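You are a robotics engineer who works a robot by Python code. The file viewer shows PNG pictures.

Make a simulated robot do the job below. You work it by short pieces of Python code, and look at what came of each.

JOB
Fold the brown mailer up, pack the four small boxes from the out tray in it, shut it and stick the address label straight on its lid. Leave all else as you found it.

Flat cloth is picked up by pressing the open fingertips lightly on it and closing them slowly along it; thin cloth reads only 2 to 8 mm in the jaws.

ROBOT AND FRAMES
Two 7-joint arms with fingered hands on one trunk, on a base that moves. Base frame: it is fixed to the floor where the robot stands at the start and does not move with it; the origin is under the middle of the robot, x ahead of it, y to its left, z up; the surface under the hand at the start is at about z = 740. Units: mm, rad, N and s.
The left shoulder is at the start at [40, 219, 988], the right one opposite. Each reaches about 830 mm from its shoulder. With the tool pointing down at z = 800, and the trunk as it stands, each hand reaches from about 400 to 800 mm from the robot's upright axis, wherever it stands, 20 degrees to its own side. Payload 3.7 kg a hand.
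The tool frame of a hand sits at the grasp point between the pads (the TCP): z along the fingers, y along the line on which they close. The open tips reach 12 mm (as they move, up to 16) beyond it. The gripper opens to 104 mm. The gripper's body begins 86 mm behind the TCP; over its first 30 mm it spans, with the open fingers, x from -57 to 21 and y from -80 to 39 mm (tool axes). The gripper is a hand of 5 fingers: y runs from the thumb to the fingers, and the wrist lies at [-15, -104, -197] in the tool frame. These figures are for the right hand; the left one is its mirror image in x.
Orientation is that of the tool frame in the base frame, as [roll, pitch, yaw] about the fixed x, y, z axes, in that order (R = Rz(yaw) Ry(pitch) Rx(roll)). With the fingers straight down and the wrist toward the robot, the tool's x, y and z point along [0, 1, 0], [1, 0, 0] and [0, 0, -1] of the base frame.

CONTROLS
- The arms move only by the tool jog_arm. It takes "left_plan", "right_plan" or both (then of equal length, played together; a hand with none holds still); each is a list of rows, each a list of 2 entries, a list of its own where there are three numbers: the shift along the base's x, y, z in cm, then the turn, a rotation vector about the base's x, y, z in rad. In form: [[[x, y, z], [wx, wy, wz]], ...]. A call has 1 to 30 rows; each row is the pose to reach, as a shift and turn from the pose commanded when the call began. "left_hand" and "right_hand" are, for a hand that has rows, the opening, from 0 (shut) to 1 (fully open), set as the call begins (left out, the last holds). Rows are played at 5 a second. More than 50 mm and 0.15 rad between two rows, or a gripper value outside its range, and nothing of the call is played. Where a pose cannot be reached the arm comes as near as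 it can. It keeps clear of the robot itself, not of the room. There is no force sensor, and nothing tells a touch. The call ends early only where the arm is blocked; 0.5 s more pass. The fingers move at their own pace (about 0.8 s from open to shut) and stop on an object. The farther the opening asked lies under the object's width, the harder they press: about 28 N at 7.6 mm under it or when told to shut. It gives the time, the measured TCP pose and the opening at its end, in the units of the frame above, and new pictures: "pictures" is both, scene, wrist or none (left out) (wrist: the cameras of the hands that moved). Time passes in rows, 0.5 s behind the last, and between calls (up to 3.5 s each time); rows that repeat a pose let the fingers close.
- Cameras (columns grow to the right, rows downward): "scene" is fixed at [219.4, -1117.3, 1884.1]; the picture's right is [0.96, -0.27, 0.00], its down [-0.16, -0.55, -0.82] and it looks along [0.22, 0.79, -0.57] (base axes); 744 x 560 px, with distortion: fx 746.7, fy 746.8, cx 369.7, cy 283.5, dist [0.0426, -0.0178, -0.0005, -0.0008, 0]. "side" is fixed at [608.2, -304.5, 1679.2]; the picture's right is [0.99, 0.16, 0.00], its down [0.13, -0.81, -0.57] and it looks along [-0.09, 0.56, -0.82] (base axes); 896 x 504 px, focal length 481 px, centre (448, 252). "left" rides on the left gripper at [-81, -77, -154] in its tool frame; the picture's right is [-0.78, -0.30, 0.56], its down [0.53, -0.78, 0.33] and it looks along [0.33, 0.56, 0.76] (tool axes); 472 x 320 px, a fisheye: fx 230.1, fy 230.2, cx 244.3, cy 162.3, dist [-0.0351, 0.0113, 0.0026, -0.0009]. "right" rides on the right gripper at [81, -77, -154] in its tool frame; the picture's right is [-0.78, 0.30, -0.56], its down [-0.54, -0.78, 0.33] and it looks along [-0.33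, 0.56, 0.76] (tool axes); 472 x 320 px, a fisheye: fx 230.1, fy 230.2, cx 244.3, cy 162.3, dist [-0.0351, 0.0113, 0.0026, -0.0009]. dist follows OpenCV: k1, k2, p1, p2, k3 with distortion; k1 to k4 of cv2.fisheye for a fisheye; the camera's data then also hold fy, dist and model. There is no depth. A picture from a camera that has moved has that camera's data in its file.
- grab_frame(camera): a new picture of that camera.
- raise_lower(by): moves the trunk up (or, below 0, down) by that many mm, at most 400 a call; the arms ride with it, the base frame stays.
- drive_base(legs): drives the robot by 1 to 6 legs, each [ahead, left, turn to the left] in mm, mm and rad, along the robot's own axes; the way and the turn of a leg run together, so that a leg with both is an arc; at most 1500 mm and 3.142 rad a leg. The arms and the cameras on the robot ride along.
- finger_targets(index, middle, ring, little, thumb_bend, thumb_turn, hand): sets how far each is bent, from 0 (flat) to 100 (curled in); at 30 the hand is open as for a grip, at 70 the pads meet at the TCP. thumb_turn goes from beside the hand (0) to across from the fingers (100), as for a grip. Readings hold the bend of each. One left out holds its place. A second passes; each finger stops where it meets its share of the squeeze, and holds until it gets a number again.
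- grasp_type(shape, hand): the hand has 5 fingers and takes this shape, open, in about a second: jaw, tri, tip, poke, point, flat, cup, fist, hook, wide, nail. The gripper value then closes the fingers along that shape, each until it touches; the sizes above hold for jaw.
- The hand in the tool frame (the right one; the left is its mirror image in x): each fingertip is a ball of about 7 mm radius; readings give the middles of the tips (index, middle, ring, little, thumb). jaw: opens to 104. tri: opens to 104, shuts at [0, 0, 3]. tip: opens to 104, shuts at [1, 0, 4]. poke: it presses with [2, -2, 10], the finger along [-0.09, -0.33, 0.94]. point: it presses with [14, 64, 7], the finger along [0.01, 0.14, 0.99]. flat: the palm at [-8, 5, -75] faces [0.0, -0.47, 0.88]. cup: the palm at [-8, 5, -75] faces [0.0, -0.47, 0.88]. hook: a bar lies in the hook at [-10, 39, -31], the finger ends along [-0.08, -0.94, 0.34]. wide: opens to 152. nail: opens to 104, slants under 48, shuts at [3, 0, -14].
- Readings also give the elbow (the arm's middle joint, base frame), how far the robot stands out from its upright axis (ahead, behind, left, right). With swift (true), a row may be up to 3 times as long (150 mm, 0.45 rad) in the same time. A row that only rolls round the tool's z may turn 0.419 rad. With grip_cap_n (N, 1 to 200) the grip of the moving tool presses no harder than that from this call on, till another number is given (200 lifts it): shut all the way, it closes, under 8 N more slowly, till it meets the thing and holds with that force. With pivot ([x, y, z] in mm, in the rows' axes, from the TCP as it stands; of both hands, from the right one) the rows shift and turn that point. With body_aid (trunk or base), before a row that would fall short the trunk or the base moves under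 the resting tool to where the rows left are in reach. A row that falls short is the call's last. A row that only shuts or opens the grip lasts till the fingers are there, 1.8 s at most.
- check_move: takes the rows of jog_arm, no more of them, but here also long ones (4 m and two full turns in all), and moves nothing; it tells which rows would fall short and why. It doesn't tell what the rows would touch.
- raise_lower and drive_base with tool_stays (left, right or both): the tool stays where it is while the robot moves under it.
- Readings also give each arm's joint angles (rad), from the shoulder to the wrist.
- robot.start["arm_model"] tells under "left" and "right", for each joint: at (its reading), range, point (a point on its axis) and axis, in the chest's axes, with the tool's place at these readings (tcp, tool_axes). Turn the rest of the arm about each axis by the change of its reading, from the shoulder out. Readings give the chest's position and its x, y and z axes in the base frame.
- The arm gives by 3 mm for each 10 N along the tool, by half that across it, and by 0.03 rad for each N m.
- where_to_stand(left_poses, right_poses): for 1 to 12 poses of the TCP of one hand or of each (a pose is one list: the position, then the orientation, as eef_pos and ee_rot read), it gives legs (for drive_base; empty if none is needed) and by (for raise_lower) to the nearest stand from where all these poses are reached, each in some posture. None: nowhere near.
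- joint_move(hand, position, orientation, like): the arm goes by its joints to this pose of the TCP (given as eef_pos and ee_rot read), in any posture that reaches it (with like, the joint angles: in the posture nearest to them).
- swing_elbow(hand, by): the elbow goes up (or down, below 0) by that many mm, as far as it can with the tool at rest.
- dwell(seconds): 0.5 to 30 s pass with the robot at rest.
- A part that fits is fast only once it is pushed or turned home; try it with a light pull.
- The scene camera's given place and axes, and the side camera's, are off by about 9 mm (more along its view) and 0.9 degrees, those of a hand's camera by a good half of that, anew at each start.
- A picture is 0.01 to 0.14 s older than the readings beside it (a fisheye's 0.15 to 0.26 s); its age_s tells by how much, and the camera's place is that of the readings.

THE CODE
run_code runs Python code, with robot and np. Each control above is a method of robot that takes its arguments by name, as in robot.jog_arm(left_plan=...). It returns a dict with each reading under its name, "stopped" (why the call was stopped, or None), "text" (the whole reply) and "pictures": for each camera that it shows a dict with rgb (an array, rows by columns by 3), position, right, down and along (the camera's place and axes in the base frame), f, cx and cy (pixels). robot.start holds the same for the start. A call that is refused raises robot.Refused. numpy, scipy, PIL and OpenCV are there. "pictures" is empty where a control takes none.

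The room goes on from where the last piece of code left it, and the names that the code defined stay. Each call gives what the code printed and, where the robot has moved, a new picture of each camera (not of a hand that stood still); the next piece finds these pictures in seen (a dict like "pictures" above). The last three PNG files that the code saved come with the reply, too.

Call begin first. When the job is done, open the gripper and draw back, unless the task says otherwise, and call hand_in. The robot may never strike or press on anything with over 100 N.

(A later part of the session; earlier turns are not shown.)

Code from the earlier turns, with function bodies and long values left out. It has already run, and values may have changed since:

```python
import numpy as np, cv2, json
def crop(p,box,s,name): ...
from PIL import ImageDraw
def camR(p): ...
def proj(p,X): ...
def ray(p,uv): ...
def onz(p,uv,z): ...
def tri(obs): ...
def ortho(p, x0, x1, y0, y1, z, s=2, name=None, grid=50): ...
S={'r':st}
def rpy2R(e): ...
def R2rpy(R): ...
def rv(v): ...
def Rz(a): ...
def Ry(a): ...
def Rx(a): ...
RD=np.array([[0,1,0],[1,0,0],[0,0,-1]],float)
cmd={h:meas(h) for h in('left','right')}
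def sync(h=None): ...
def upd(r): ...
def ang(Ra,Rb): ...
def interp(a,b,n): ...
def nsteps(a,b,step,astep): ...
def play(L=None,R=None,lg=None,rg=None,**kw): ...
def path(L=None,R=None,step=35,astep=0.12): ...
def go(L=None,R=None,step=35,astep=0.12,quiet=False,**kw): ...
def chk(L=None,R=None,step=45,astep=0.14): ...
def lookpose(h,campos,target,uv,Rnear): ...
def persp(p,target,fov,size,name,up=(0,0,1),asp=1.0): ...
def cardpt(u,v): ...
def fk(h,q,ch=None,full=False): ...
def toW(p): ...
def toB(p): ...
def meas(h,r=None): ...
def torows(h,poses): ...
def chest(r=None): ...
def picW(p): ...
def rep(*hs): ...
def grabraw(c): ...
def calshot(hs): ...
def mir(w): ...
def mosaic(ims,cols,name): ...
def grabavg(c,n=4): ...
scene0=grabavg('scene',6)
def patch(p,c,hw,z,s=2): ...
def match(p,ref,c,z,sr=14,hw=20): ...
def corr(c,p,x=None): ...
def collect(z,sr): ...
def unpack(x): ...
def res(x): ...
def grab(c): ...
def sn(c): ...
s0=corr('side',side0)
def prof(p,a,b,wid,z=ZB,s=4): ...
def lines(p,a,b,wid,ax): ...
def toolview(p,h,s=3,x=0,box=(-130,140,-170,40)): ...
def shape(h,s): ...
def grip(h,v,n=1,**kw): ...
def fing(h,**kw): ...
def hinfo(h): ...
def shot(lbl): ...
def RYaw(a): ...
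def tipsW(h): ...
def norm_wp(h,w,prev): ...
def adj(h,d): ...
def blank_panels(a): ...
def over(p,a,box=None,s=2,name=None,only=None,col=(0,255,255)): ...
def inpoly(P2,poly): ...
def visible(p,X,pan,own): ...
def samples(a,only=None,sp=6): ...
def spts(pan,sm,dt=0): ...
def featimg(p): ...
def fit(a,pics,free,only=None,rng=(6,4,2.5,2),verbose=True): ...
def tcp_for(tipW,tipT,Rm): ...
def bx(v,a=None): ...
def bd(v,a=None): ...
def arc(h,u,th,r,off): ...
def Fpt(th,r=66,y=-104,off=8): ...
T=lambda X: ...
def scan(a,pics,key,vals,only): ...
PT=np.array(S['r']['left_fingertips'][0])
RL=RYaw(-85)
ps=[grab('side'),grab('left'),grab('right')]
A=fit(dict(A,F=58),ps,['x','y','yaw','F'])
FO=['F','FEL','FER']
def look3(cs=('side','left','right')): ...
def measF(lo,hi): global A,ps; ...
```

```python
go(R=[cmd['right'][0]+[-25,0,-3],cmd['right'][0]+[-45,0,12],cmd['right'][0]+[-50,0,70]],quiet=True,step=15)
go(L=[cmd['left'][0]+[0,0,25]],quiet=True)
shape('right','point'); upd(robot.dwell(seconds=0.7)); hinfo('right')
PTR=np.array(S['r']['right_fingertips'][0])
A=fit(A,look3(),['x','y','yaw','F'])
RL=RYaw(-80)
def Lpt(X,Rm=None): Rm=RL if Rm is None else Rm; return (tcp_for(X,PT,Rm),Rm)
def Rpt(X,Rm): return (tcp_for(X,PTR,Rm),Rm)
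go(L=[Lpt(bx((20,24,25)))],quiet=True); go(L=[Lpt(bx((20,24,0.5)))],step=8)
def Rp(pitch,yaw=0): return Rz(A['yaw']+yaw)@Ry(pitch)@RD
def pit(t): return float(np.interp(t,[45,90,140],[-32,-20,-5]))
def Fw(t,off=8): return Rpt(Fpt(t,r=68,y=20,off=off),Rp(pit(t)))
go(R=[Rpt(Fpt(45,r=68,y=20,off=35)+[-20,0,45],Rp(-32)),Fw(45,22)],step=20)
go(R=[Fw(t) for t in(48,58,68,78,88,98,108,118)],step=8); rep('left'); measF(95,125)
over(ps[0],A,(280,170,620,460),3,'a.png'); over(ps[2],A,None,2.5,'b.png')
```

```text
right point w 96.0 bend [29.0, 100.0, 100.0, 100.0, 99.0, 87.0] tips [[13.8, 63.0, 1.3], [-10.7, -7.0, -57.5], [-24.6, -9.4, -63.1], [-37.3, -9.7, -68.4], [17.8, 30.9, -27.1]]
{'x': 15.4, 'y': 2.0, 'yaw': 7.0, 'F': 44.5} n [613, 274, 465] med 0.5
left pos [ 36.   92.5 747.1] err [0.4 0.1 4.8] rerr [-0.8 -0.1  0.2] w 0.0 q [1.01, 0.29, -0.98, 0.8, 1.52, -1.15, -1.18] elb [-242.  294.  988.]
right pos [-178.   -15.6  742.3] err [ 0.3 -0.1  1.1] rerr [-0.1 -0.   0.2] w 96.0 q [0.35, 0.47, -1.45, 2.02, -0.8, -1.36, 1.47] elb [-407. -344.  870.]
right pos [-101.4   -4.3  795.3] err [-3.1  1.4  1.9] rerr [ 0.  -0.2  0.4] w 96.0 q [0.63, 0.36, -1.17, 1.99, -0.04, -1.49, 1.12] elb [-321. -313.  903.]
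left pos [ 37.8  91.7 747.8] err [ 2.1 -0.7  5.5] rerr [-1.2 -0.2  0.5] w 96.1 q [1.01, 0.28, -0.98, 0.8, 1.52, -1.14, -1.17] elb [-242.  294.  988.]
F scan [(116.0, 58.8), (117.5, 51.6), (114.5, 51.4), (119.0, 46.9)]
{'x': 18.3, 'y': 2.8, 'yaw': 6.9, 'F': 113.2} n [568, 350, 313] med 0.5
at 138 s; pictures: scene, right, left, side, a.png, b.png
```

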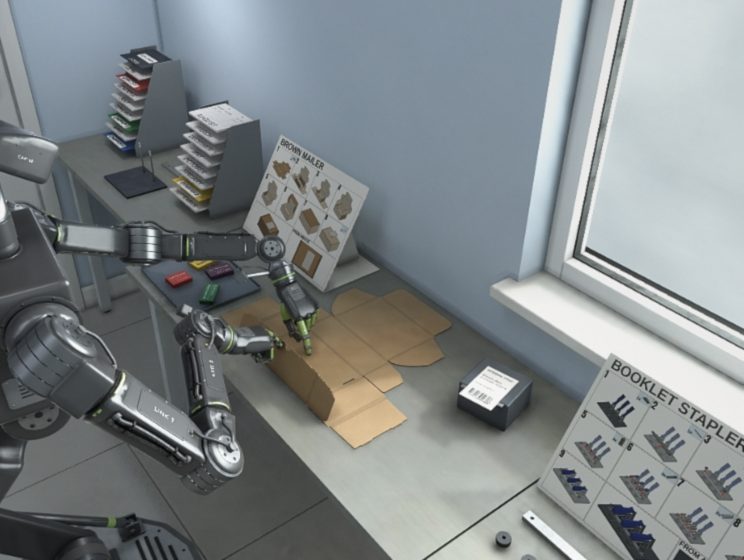

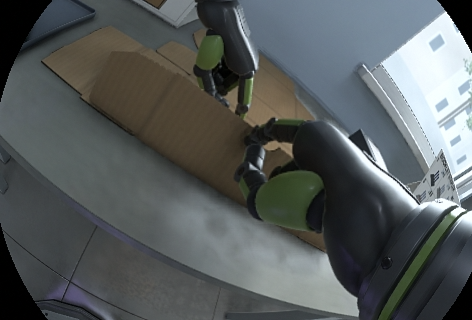

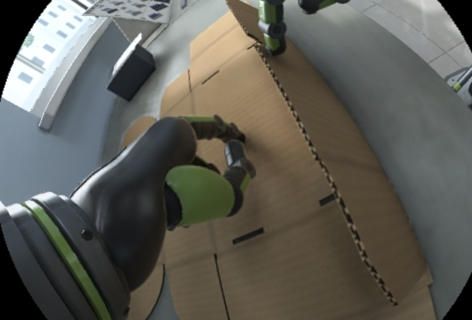

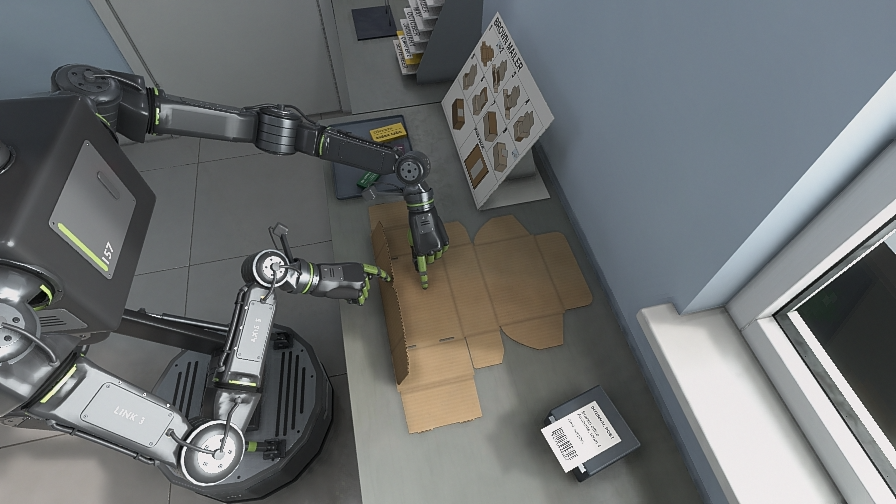

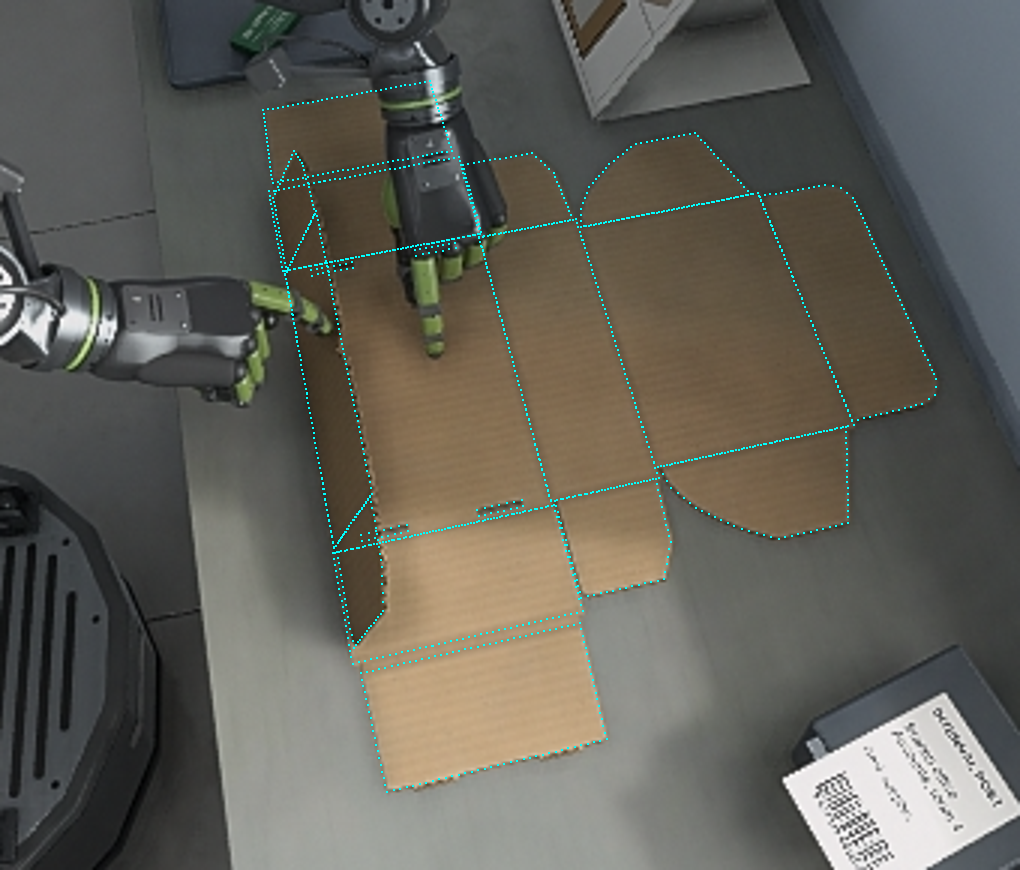

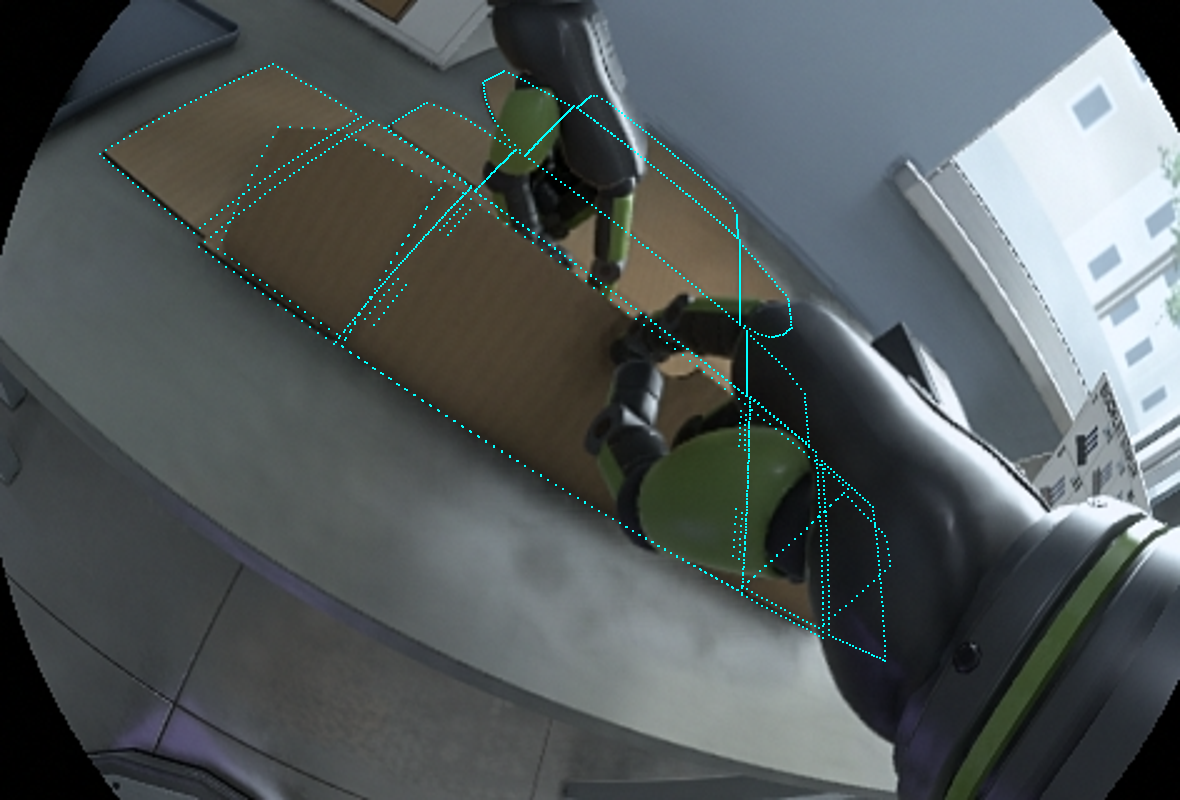

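```python
go(R=[Fw(t) for t in(125,133,140)],step=8); measF(120,150)
go(R=[Fw(t) for t in(130,120,110,100,90,80,70)],step=10); measF(60,120)
upd(robot.dwell(seconds=8)); measF(60,120)
over(ps[0],A,(280,170,620,460),3,'a.png'); over(ps[2],A,None,2.5,'b.png')
```

```text
right pos [-77.6  -2.  790.4] err [-3.1  0.1  3.8] rerr [ 0.2 -0.4  0.6] w 96.0 q [0.69, 0.31, -1.11, 1.86, 0.13, -1.48, 1.04] elb [-305. -299.  912.]
F scan [(133.5, 66.3), (135.0, 65.8), (132.0, 64.9), (136.5, 62.0)]
{'x': 18.0, 'y': 3.3, 'yaw': 6.9, 'F': 133.8} n [517, 363, 326] med 0.51
right pos [-147.3  -10.8  777.8] err [-0.7 -0.6  1.4] rerr [ 0.1 -0.2  0.2] w 0.0 q [0.45, 0.44, -1.34, 2.09, -0.5, -1.42, 1.3] elb [-375. -337.  877.]
F scan [(93.0, 78.4), (91.5, 78.4), (90.0, 72.7), (88.5, 69.4)]
{'x': 18.4, 'y': 2.4, 'yaw': 6.7, 'F': 90.2} n [626, 311, 213] med 0.52
F scan [(91.5, 76.9), (93.0, 76.5), (90.0, 72.5), (88.5, 69.2)]
{'x': 17.7, 'y': 2.7, 'yaw': 6.7, 'F': 90.6} n [637, 317, 230] med 0.56
at 151 s; pictures: scene, right, side, a.png, b.png
```

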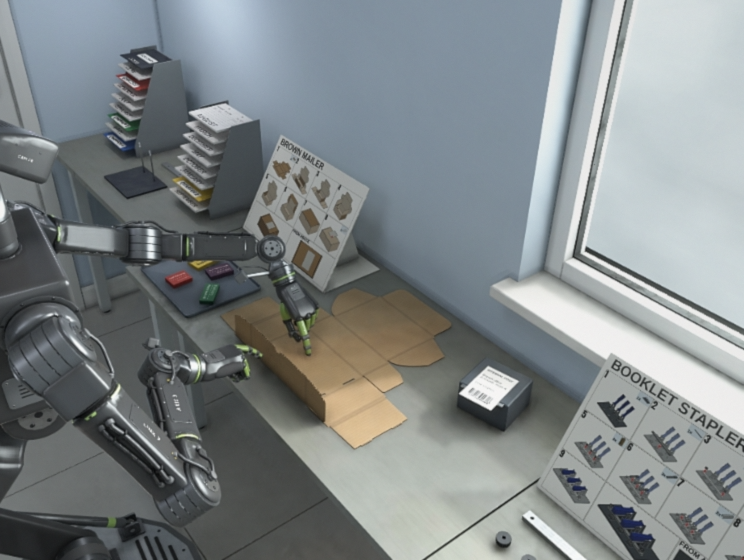

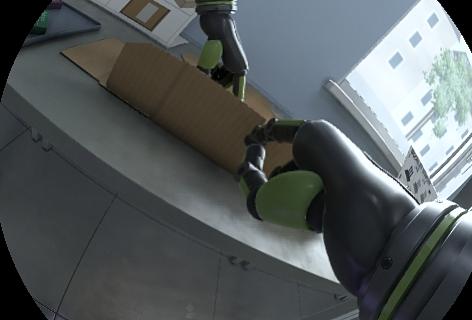

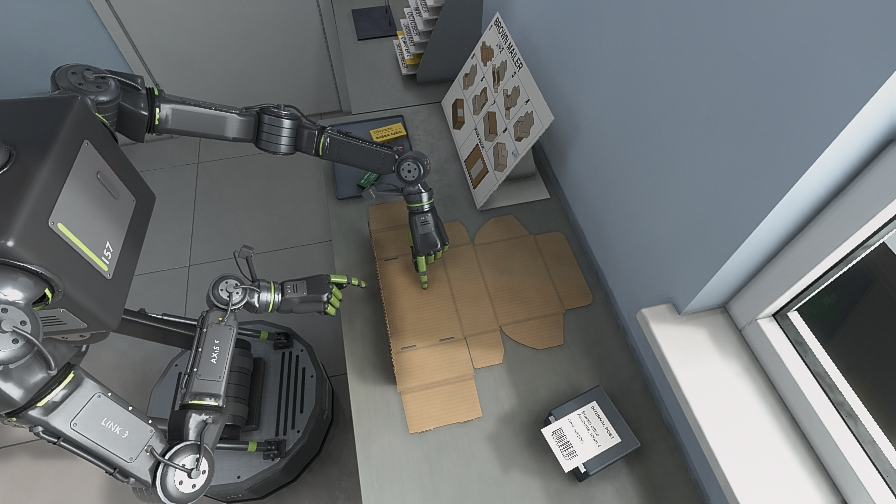

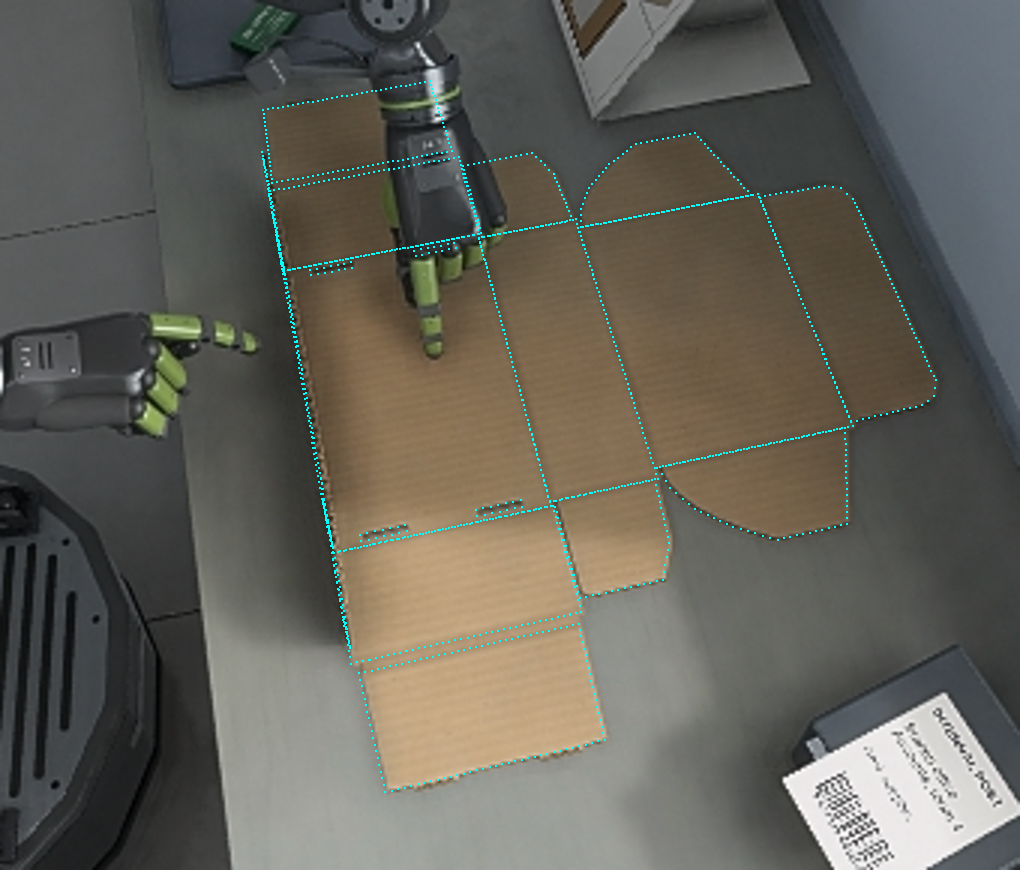

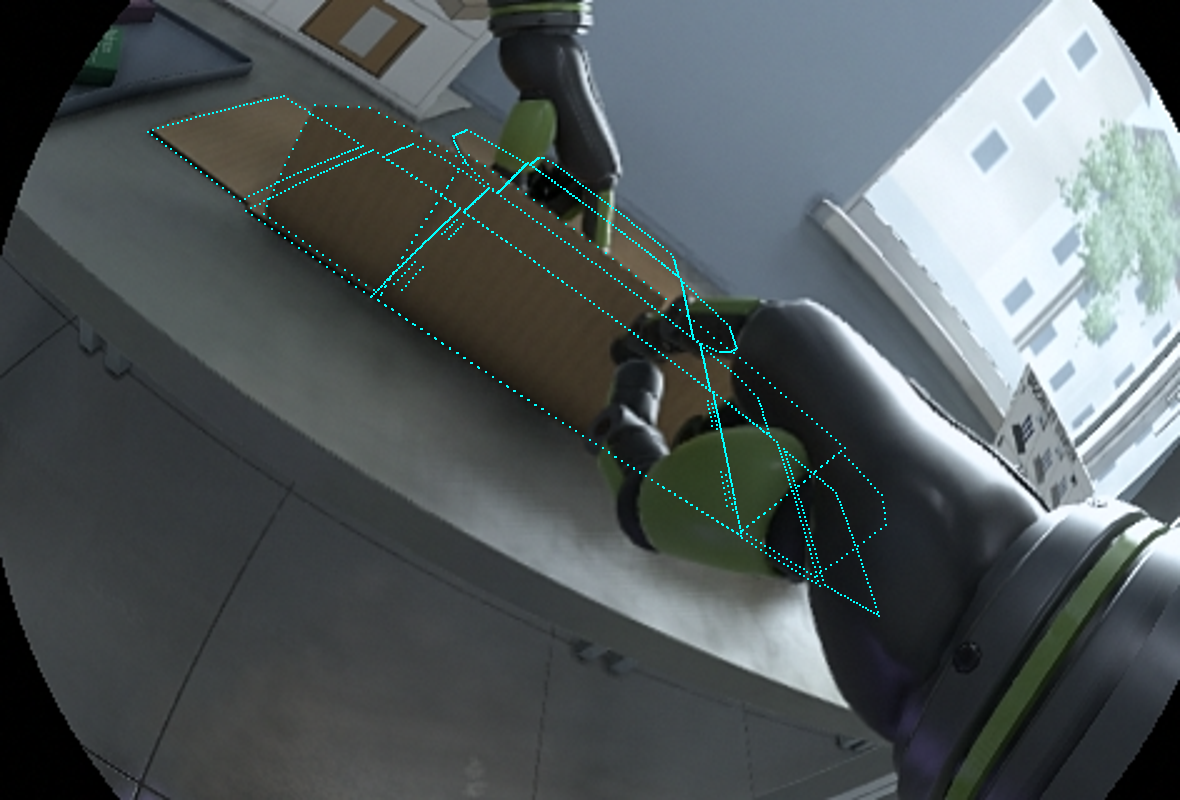

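```python
MCP=np.array([(12,34,-83),(-9,36,-82),(-29,33,-83),(-47,28,-85)],float); FLEN=[(47,26,16),(51,29,17),(48,27,16),(38,21,15)]
def chain(b,t,L,side,k=0.6):
    d=np.linalg.norm(t-b)
    def fwd(a): return np.cumsum([[L[0],0],[L[1]*np.cos(a),L[1]*np.sin(a)],[L[2]*np.cos(a*(1+k)),L[2]*np.sin(a*(1+k))]],0)
    As=np.linspace(0,2.1,60); a=As[np.argmin([abs(np.linalg.norm(fwd(x)[-1])-d) for x in As])]; P=fwd(a); P*=d/np.linalg.norm(P[-1])
    u=P[-1]/d; v=np.array([u[1],-u[0]]); e=(t-b)/d; n=np.cross(e,[1,0,0])*side; n/=np.linalg.norm(n)
    return [b]+[b+e*(p@u)+n*(p@v) for p in P]
SH={'point':[[14,63,1],[-10.5,-7.5,-57.5],[-25,-10,-63],[-37,-10,-67],[18,31,-27]],
    'flat':[[12,97,-25],[-10.5,105.5,-19],[-33,97.5,-24],[-55,75,-37],[41,56,-47]],
    'jaw1':[[6,59,3],[-11,59,4],[-28,60,0],[-43,57,-19],[0,-60,2]],'jaw0':[[6,7,4],[-11,7,4],[-27,8,0],[-42,10,-12],[0,-8,3]],
    'poke':[[2,5,3],[-8.5,-5,-45],[-24.5,-7,-52],[-39,-9,-57],[10,-1,-39]],
    'nail':[[1,29,-13.5],[-8.6,-3.4,-47],[-26,-7,-56],[-36,-8,-62],[1,-30,-14]],
    'tip1':[[1,52,4],[-9,-4,-47],[-25,-8,-56],[-36,-9,-62],[0,-54,3]],'tip0':[[1,7,4],[-9,-4,-47],[-25,-8,-56],[-36,-9,-62],[0,-7,3]],
    'wide':[[7,82,-13],[-12,80,-11],[-29,76,-12],[-47,68,-27],[0,-82,-11]]}
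def blend(a,b,t): return np.array(SH[a])*(1-t)+np.array(SH[b])*t
_hs={}
def handsph(sh):
    key=sh if isinstance(sh,str) else tuple(np.round(sh,1).ravel())
    if key in _hs: return _hs[key]
    tips=np.array(SH[sh] if isinstance(sh,str) else sh,float); C=[];Rr_=[];N=[]
    def seg(a,b,r0,r1,nm):
        n=max(2,int(np.linalg.norm(np.array(b)-a)/5)+1)
        for t in np.linspace(0,1,n): C.append(np.array(a)*(1-t)+np.array(b)*t); Rr_.append(r0*(1-t)+r1*t); N.append(nm)
    for i,nm in enumerate(['idx','mid','ring','lit']):
        J=chain(MCP[i],tips[i],FLEN[i],1); seg(J[0],J[1],9.5,8.5,nm+'1'); seg(J[1],J[2],8.5,7.5,nm+'2'); seg(J[2],J[3],7.5,7,nm+'3')
    J=chain(np.array([5,-22,-105.]),tips[4],(54,33,22),-1,1.0); seg(J[0],J[1],14,11,'th1'); seg(J[1],J[2],9.5,9,'th2'); seg(J[2],J[3],8.5,7.5,'th3')
    for(y,z,r,x0,x1) in[(-40,-117,22,-25,-5),(-24,-109,19,-32,0),(-8,-101,17,-38,4),(10,-91,15,-42,8),(26,-81,13,-45,11)]: seg((x0,y,z),(x1,y,z),r,r,'palm')
    for a in np.linspace(0,2*np.pi,16,endpoint=False):
        o=30*(np.cos(a)*np.array([1,0,0])+np.sin(a)*np.array([0,.8,-.6])); seg(np.array([-15,-55,-138])+o,np.array([-15,-75,-163])+o,9,9,'flange')
    seg((-15,-104,-197),(-15,-104,-197),48,48,'wrist'); seg((81,-80,-160),(86,-86,-168),19,19,'cam'); seg((20,-85,-170),(86,-86,-168),8,8,'stalk')
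    _hs[key]=(np.array(C),np.array(Rr_),np.array(N)); return _hs[key]
def handW(h,pose,sh):
    C,R_,N=handsph(sh); C=C*([1,1,1] if h=='right' else[-1,1,1]); return pose[0]+C@pose[1].T,R_,N
def cursh(h): return np.array(S['r'][h+'_fingertips'])*([1,1,1] if h=='right' else[-1,1,1])
def polydist(C,v):
    e1=v[1]-v[0]; e1=e1/np.linalg.norm(e1); n=np.cross(e1,v[2]-v[0]); n/=np.linalg.norm(n); e2=np.cross(n,e1); Q=C-v[0]
    ins=inpoly(np.c_[Q@e1,Q@e2],np.c_[(v-v[0])@e1,(v-v[0])@e2]); d=np.full(len(C),1e9)
    for i in range(len(v)):
        a,b=v[i],v[(i+1)%len(v)]; t=np.clip((C-a)@(b-a)/((b-a)@(b-a)),0,1); d=np.minimum(d,np.linalg.norm(C-a-t[:,None]*(b-a),axis=1))
    return np.where(ins,np.abs(Q@n),d)
def clear(h,pose,sh,a,lim=12,other=None,skip=()):
    C,R_,N=handW(h,pose,sh); out=[]; m=~np.isin(N,skip); pan=blank_panels(dict(a,z=a.get('z',742)-1))
    pan['card']=CARD
    for k,v in pan.items():
        if k.startswith('slot'): continue
        d=(polydist(C,v)-R_-1.2)[m]; i=d.argmin()
        if d[i]<lim: out.append('%s-%s %.0f'%(k,N[m][i],d[i]))
    d=(C[:,2]-R_-740)[m]; i=d.argmin()
    if d[i]<lim: out.append('table-%s %.0f'%(N[m][i],d[i]))
    if other is not None:
        C2,R2,N2=handW('left' if h=='right' else 'right',*other); D=np.linalg.norm(C[:,None]-C2[None],axis=2)-R_[:,None]-R2[None]; i,j=np.unravel_index(D.argmin(),D.shape)
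        if D[i,j]<40: out.append('OTHER %s-%s %.0f'%(N[i],N2[j],D[i,j]))
    return out
def wrist(h,pose): return pose[0]+pose[1]@np.array([-15 if h=='right' else 15,-104,-197.])
def shoulder(h): c,Rc=chest(); return c+Rc@np.array([38.3,219 if h=='left' else -219,0])
def drawhand(im,p,h,pose,sh,box,s,col=(255,0,0)):
    C,R_,N=handW(h,pose,sh); d=ImageDraw.Draw(im); uv=(proj(p,C)+.5-box[:2])*s; rr=R_/np.linalg.norm(C-p['position'],axis=1)*p['f']*s
    for u,r in list(zip(uv,rr))[::2]: d.ellipse([u[0]-r,u[1]-r,u[0]+r,u[1]+r],outline=col)
sc0=corr('scene',scene0)
CARD=np.array([tri([(sc0,a),(s0,b)])[0] for a,b in[((281,135),(498,13)),((369,188),(553,120)),((324,292),(478,209)),((243,227),(442,102))]]); print(CARD)
p=grab('side'); box=(200,130,520,400); im=over(p,None,box,4)
for h in('left','right'): drawhand(im,p,h,meas(h),cursh(h),np.array(box),4)
im.save('a.png')
p=grab('scene'); box=(120,220,400,470); im=over(p,None,box,4)
for h in('left','right'): drawhand(im,p,h,meas(h),cursh(h),np.array(box),4)
im.save('b.png')
print(shoulder('left'),shoulder('right'),clear('left',meas('left'),'point',A,30))
```

```text
[[ 289.4  665.4  999.7]
 [ 330.1  238.9 1010.2]
 [ 190.1  233.1  742.8]
 [ 142.7  653.8  740.4]]
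[-510.9  219.3 1141.7] [-508.5 -218.7 1141.8] ['base-idx3 -1', 'table-idx3 1']
at 151 s; pictures: a.png, b.png
```

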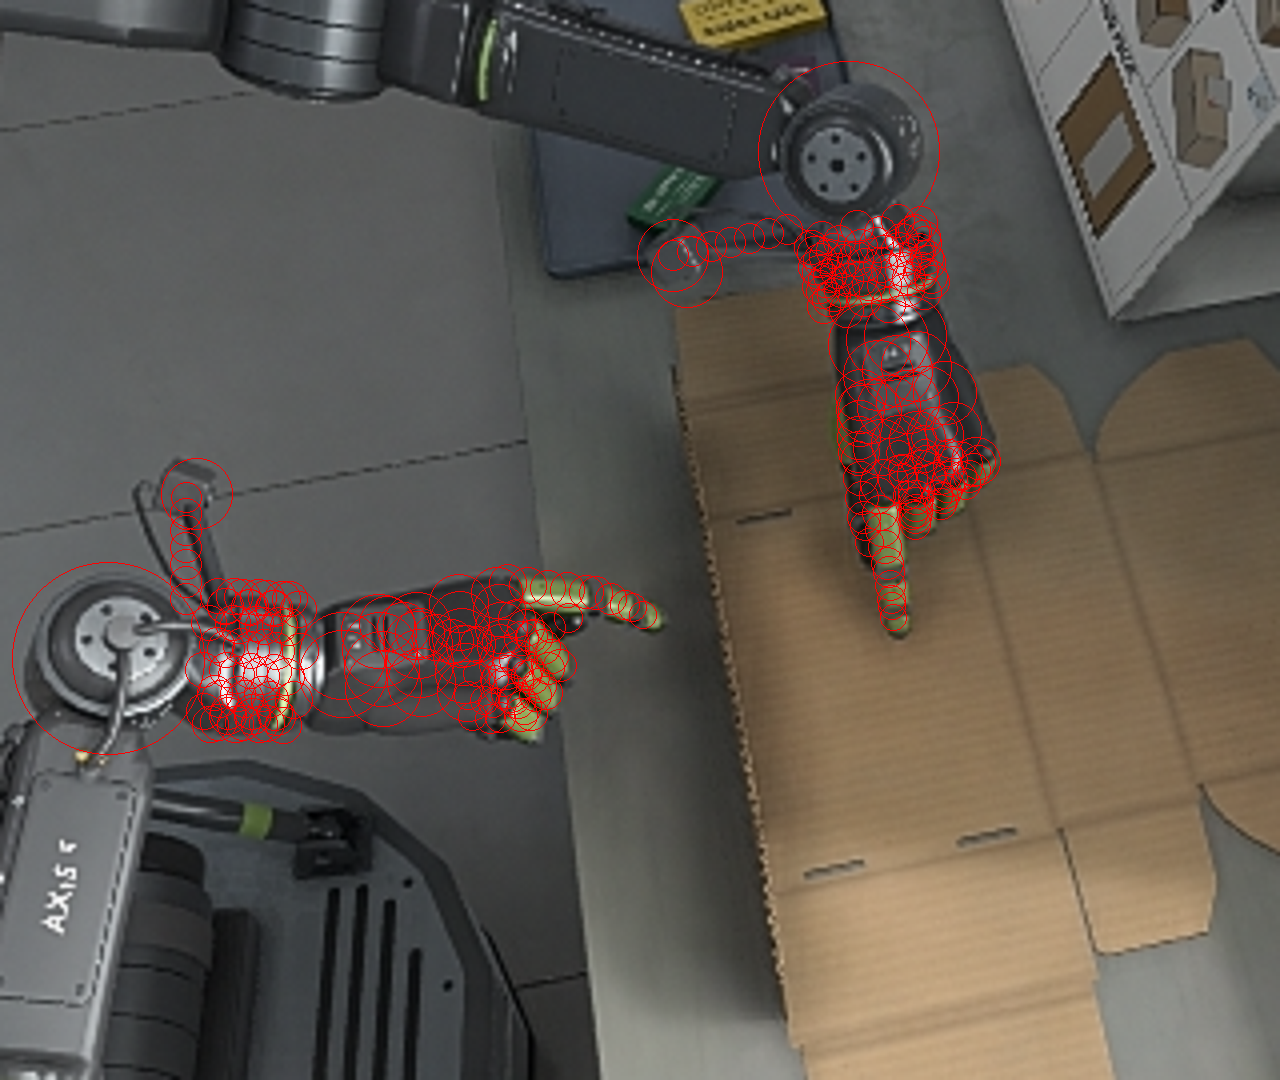

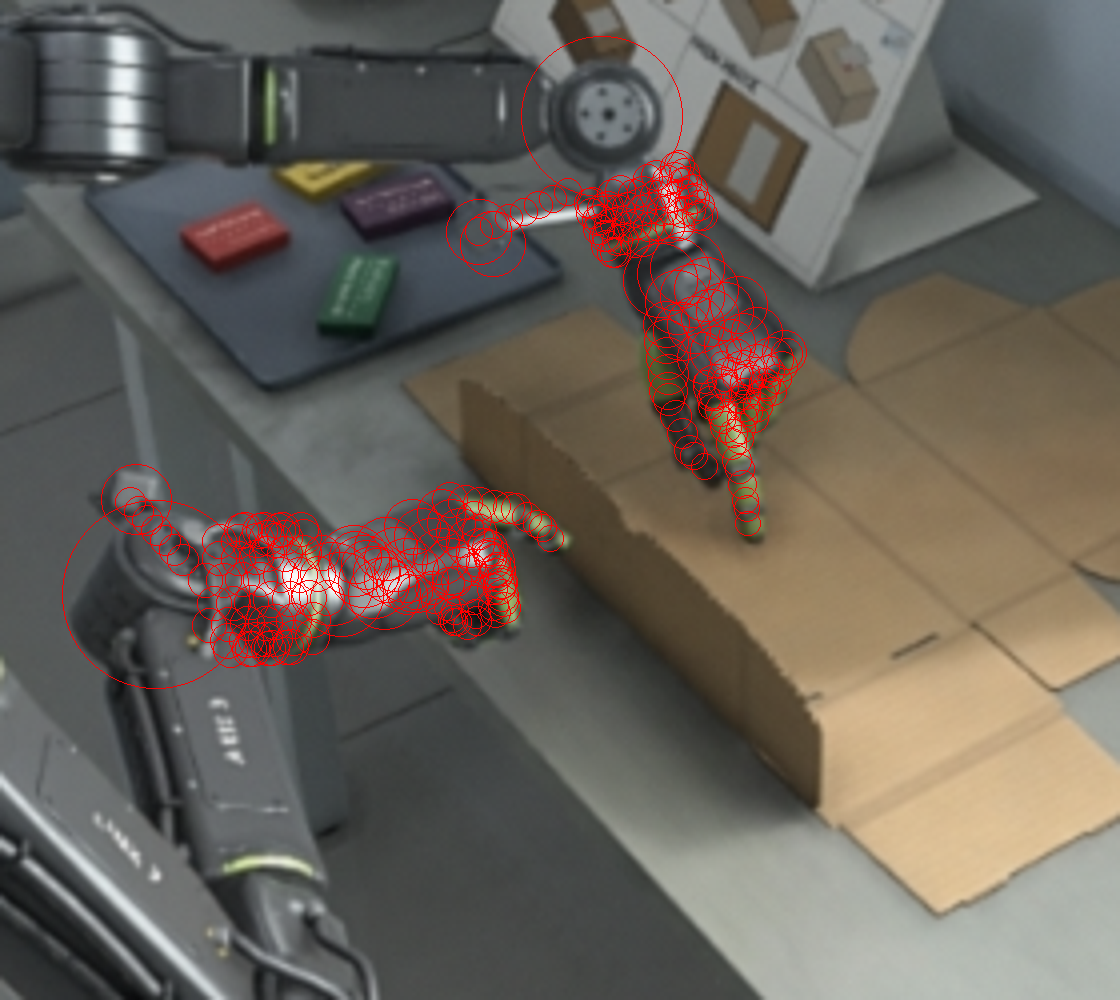

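```python
go(R=[cmd['right'][0]+[-20,-20,60],((-80,-300,930),RYaw(30))],L=[cmd['left'][0]+[0,0,40],((-20,120,900),RYaw(-40))])
shape('left','jaw'); 
def Rb(yaw=0,pitch=0,roll=0): return Rz(A['yaw']+yaw)@Ry(pitch)@Rx(roll)@RD
go(L=[(bx((-77,30,130)),Rb())],lg=0.45); go(L=[bx((-77,30,64))],step=20)
A=fit(A,look3(('side','left')),['x','y','yaw','F'])
grip('left',0.0,2); hinfo('left'); rep('left')
over(grab('left'),A,None,2,'a.png')
```

```text
left pos [-20.3 118.4 900.4] err [-0.3 -1.6  0.4] rerr [-0.1 -0.2  0.3] w 95.9 q [1.03, 0.68, -0.97, 1.76, 1.07, -1.23, 0.2] elb [-285.  408. 1019.]
right pos [ -82.2 -299.1  928.2] err [-2.2  0.9 -1.8] rerr [0.3 0.1 0.5] w 0.0 q [0.94, 1.28, -0.88, 1.97, 1.39, -1.07, 0.1] elb [-416. -517. 1086.]
left pos [-62.7  22.8 871.4] err [-0.4 -0.7  0.4] rerr [ 0.1 -0.1  0.2] w 46.6 q [0.97, 0.29, -1.12, 1.86, 0.4, -1.8, 1.26] elb [-253.  292.  976.]
left pos [-63.6  21.2 805.9] err [-1.3 -2.3  0.9] rerr [-0.2  0.  -0.1] w 46.8 q [0.87, 0.3, -1.19, 1.79, 0.29, -1.65, 1.29] elb [-270.  298.  947.]
{'x': 16.4, 'y': 2.7, 'yaw': 6.8, 'F': 91.8} n [593, 398] med 0.51
left jaw w 0.0 bend [70.0, 70.0, 71.0, 72.0, 70.0, 100.0] tips [[-9.2, 6.5, 3.3], [10.1, 4.6, 4.2], [27.4, 4.2, -0.1], [41.4, 2.8, -12.8], [-1.1, -6.4, 3.5]]
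left pos [-63.5  21.3 805.8] err [-1.3 -2.2  0.8] rerr [-0.1  0.  -0.2] w 0.0 q [0.87, 0.3, -1.19, 1.79, 0.29, -1.65, 1.28] elb [-270.  298.  947.]
at 161 s; pictures: scene, right, left, side, a.png
```

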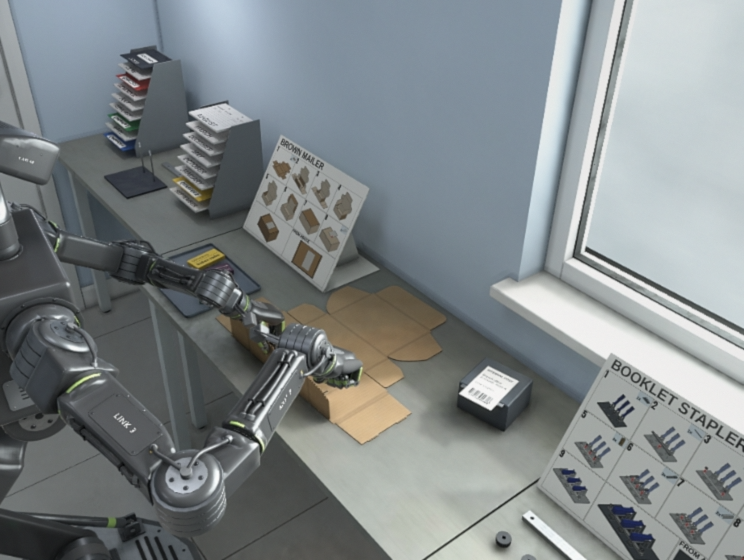

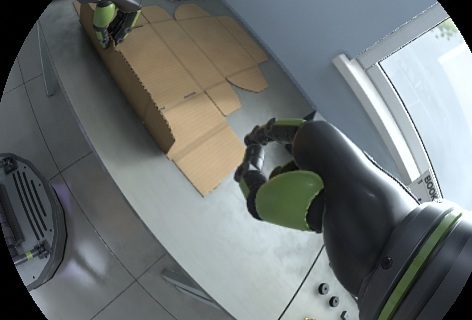

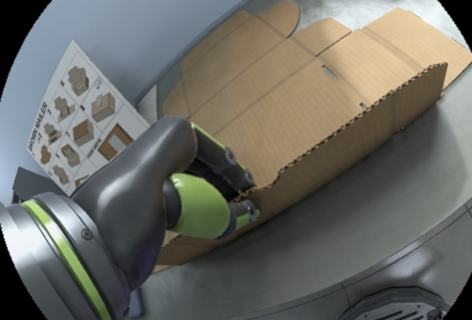

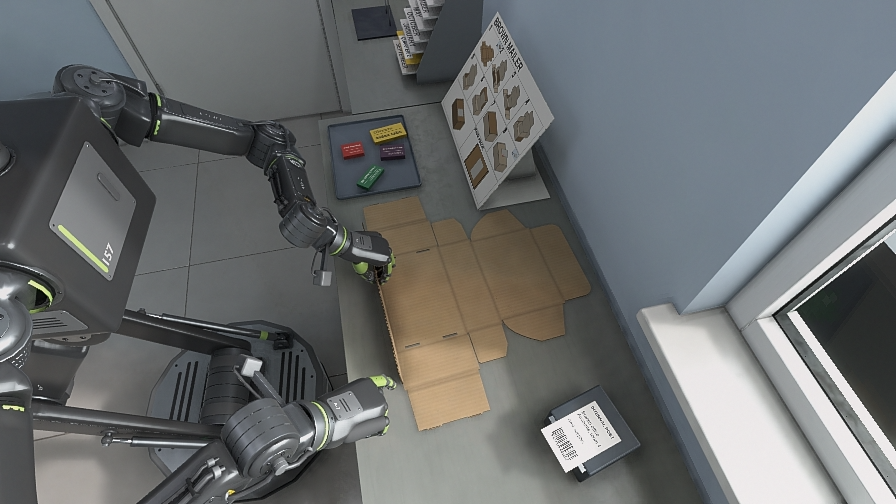

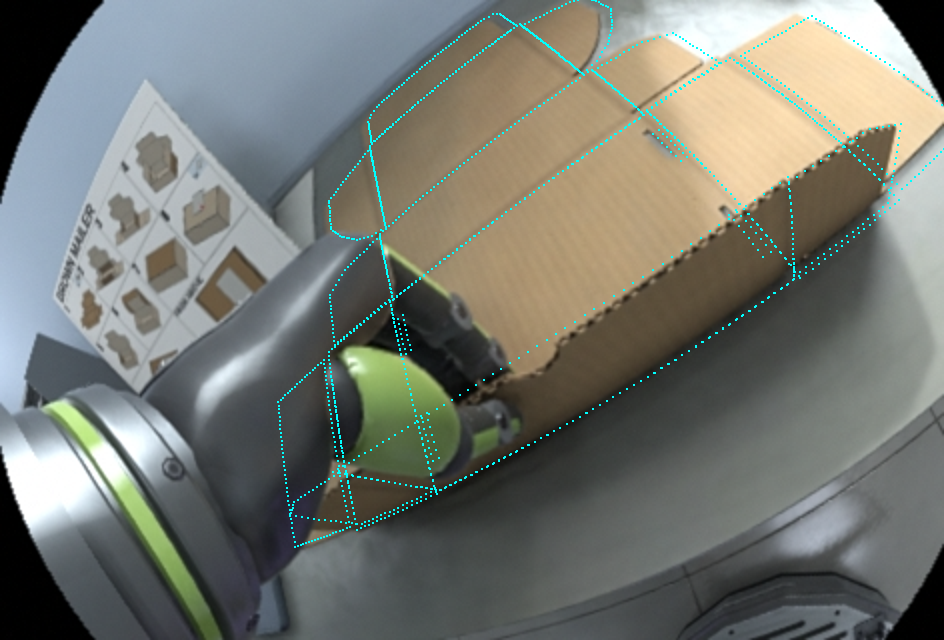

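```python
A=fit(dict(A,yaw=10.5,x=14,y=8),look3(),['x','y','yaw','F'])
def carry(h,Afrom,Ato,dz=0):
    Rd=Rz(Ato['yaw']-Afrom['yaw']); p,Rm=cmd[h]
    return (Rd@(p-[Afrom['x'],Afrom['y'],0])+[Ato['x'],Ato['y'],dz],Rd@Rm)
A2=dict(A,x=-56.8,y=-12,yaw=6.7)
go(L=[carry('left',A,A2,1)],step=10,astep=0.02)
A=fit(A2,look3(),['x','y','yaw','F'],rng=(10,6,4,2.5,2))
over(grab('side'),A,(280,170,620,460),3,'a.png')
```

```text
{'x': 18.2, 'y': 6.5, 'yaw': 8.3, 'F': 88.0} n [380, 437, 492] med 0.52
left pos [-137.7    6.4  805.4] err [-0.9 -0.8 -0.6] rerr [ 0.1 -0.3  0.1] w 0.0 q [0.79, 0.3, -1.27, 2.0, 0.22, -1.8, 1.38] elb [-289.  296.  929.]
{'x': -51.6, 'y': -2.8, 'yaw': 13.7, 'F': 86.3} n [514, 372, 468] med 0.59
at 163 s; pictures: scene, left, side, a.png
```

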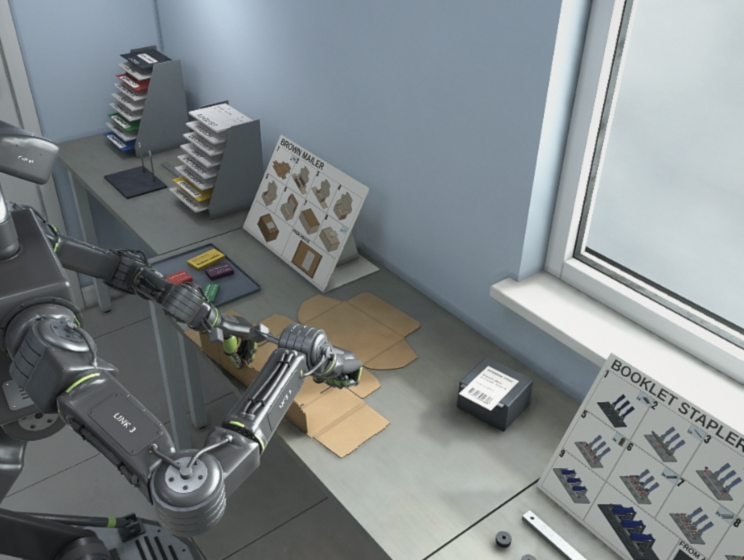

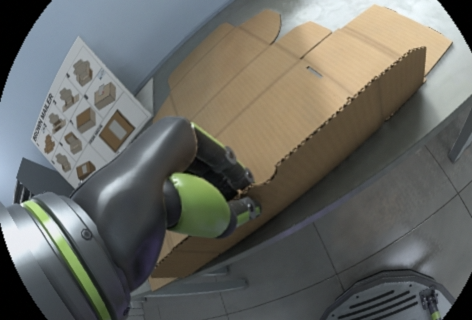

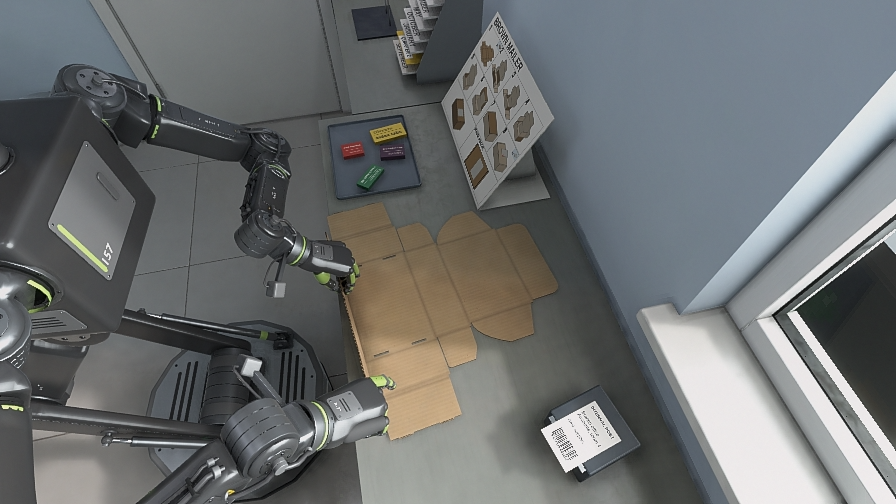

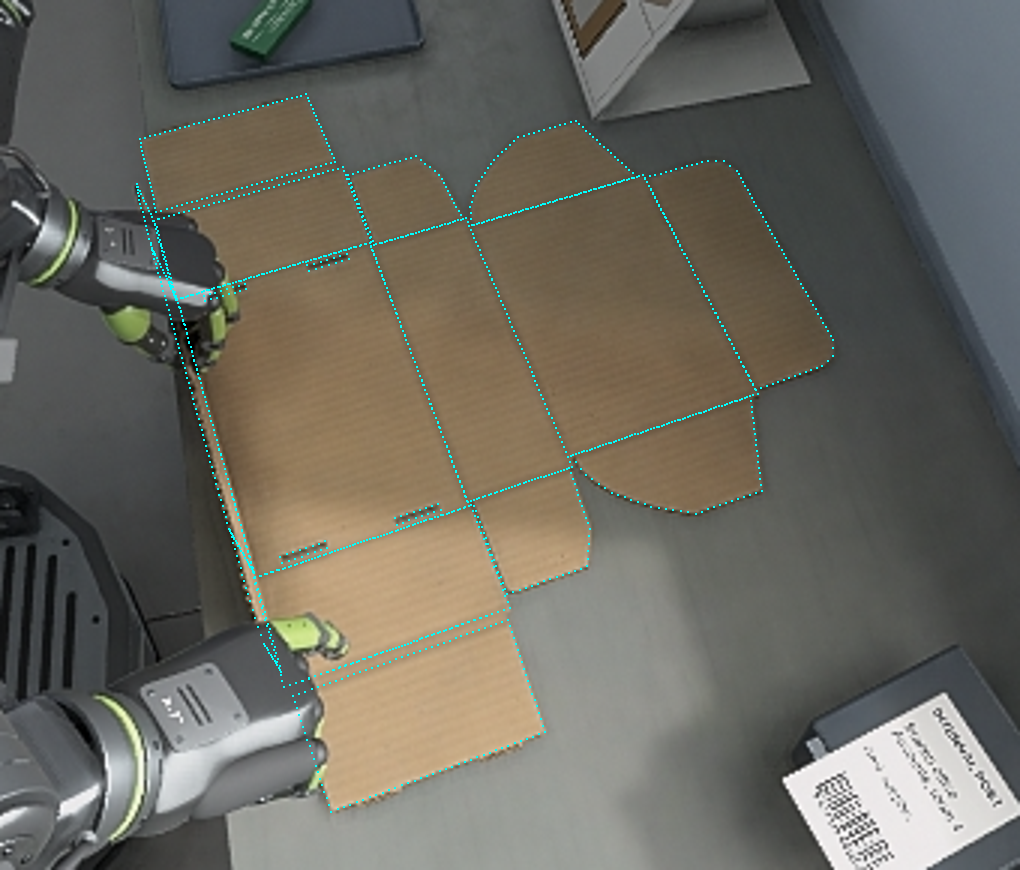

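```python
hinfo('left')
A2=dict(A,x=-56.8,y=-14,yaw=6.0)
go(L=[carry('left',A,A2)],step=10,astep=0.03)
A=fit(A2,look3(),['x','y','yaw','F'],rng=(10,6,4,2.5,2)); hinfo('left')
over(grab('side'),A,(280,170,620,460),3,'a.png')
```

```text
left jaw w 0.0 bend [70.0, 71.0, 71.0, 72.0, 70.0, 100.0] tips [[-6.3, 7.9, 4.1], [12.1, 4.4, 4.5], [26.4, 2.9, -0.1], [41.9, 2.0, -11.8], [-0.7, -4.9, 3.2]]
left pos [-139.5    7.7  806.5] err [0.4 0.2 0.5] rerr [ 0.  -0.4  0.2] w 0.0 q [0.82, 0.35, -1.29, 2.04, 0.26, -1.71, 1.3] elb [-286.  312.  937.]
{'x': -54.7, 'y': -1.6, 'yaw': 13.2, 'F': 89.1} n [461, 429, 469] med 0.49
left jaw w 0.0 bend [69.0, 71.0, 72.0, 72.0, 71.0, 100.0] tips [[-5.7, 8.0, 4.2], [12.4, 3.9, 3.4], [26.5, 1.0, -1.3], [41.9, 2.0, -11.8], [-0.7, -4.9, 3.2]]
at 164 s; pictures: scene, left, side, a.png
```

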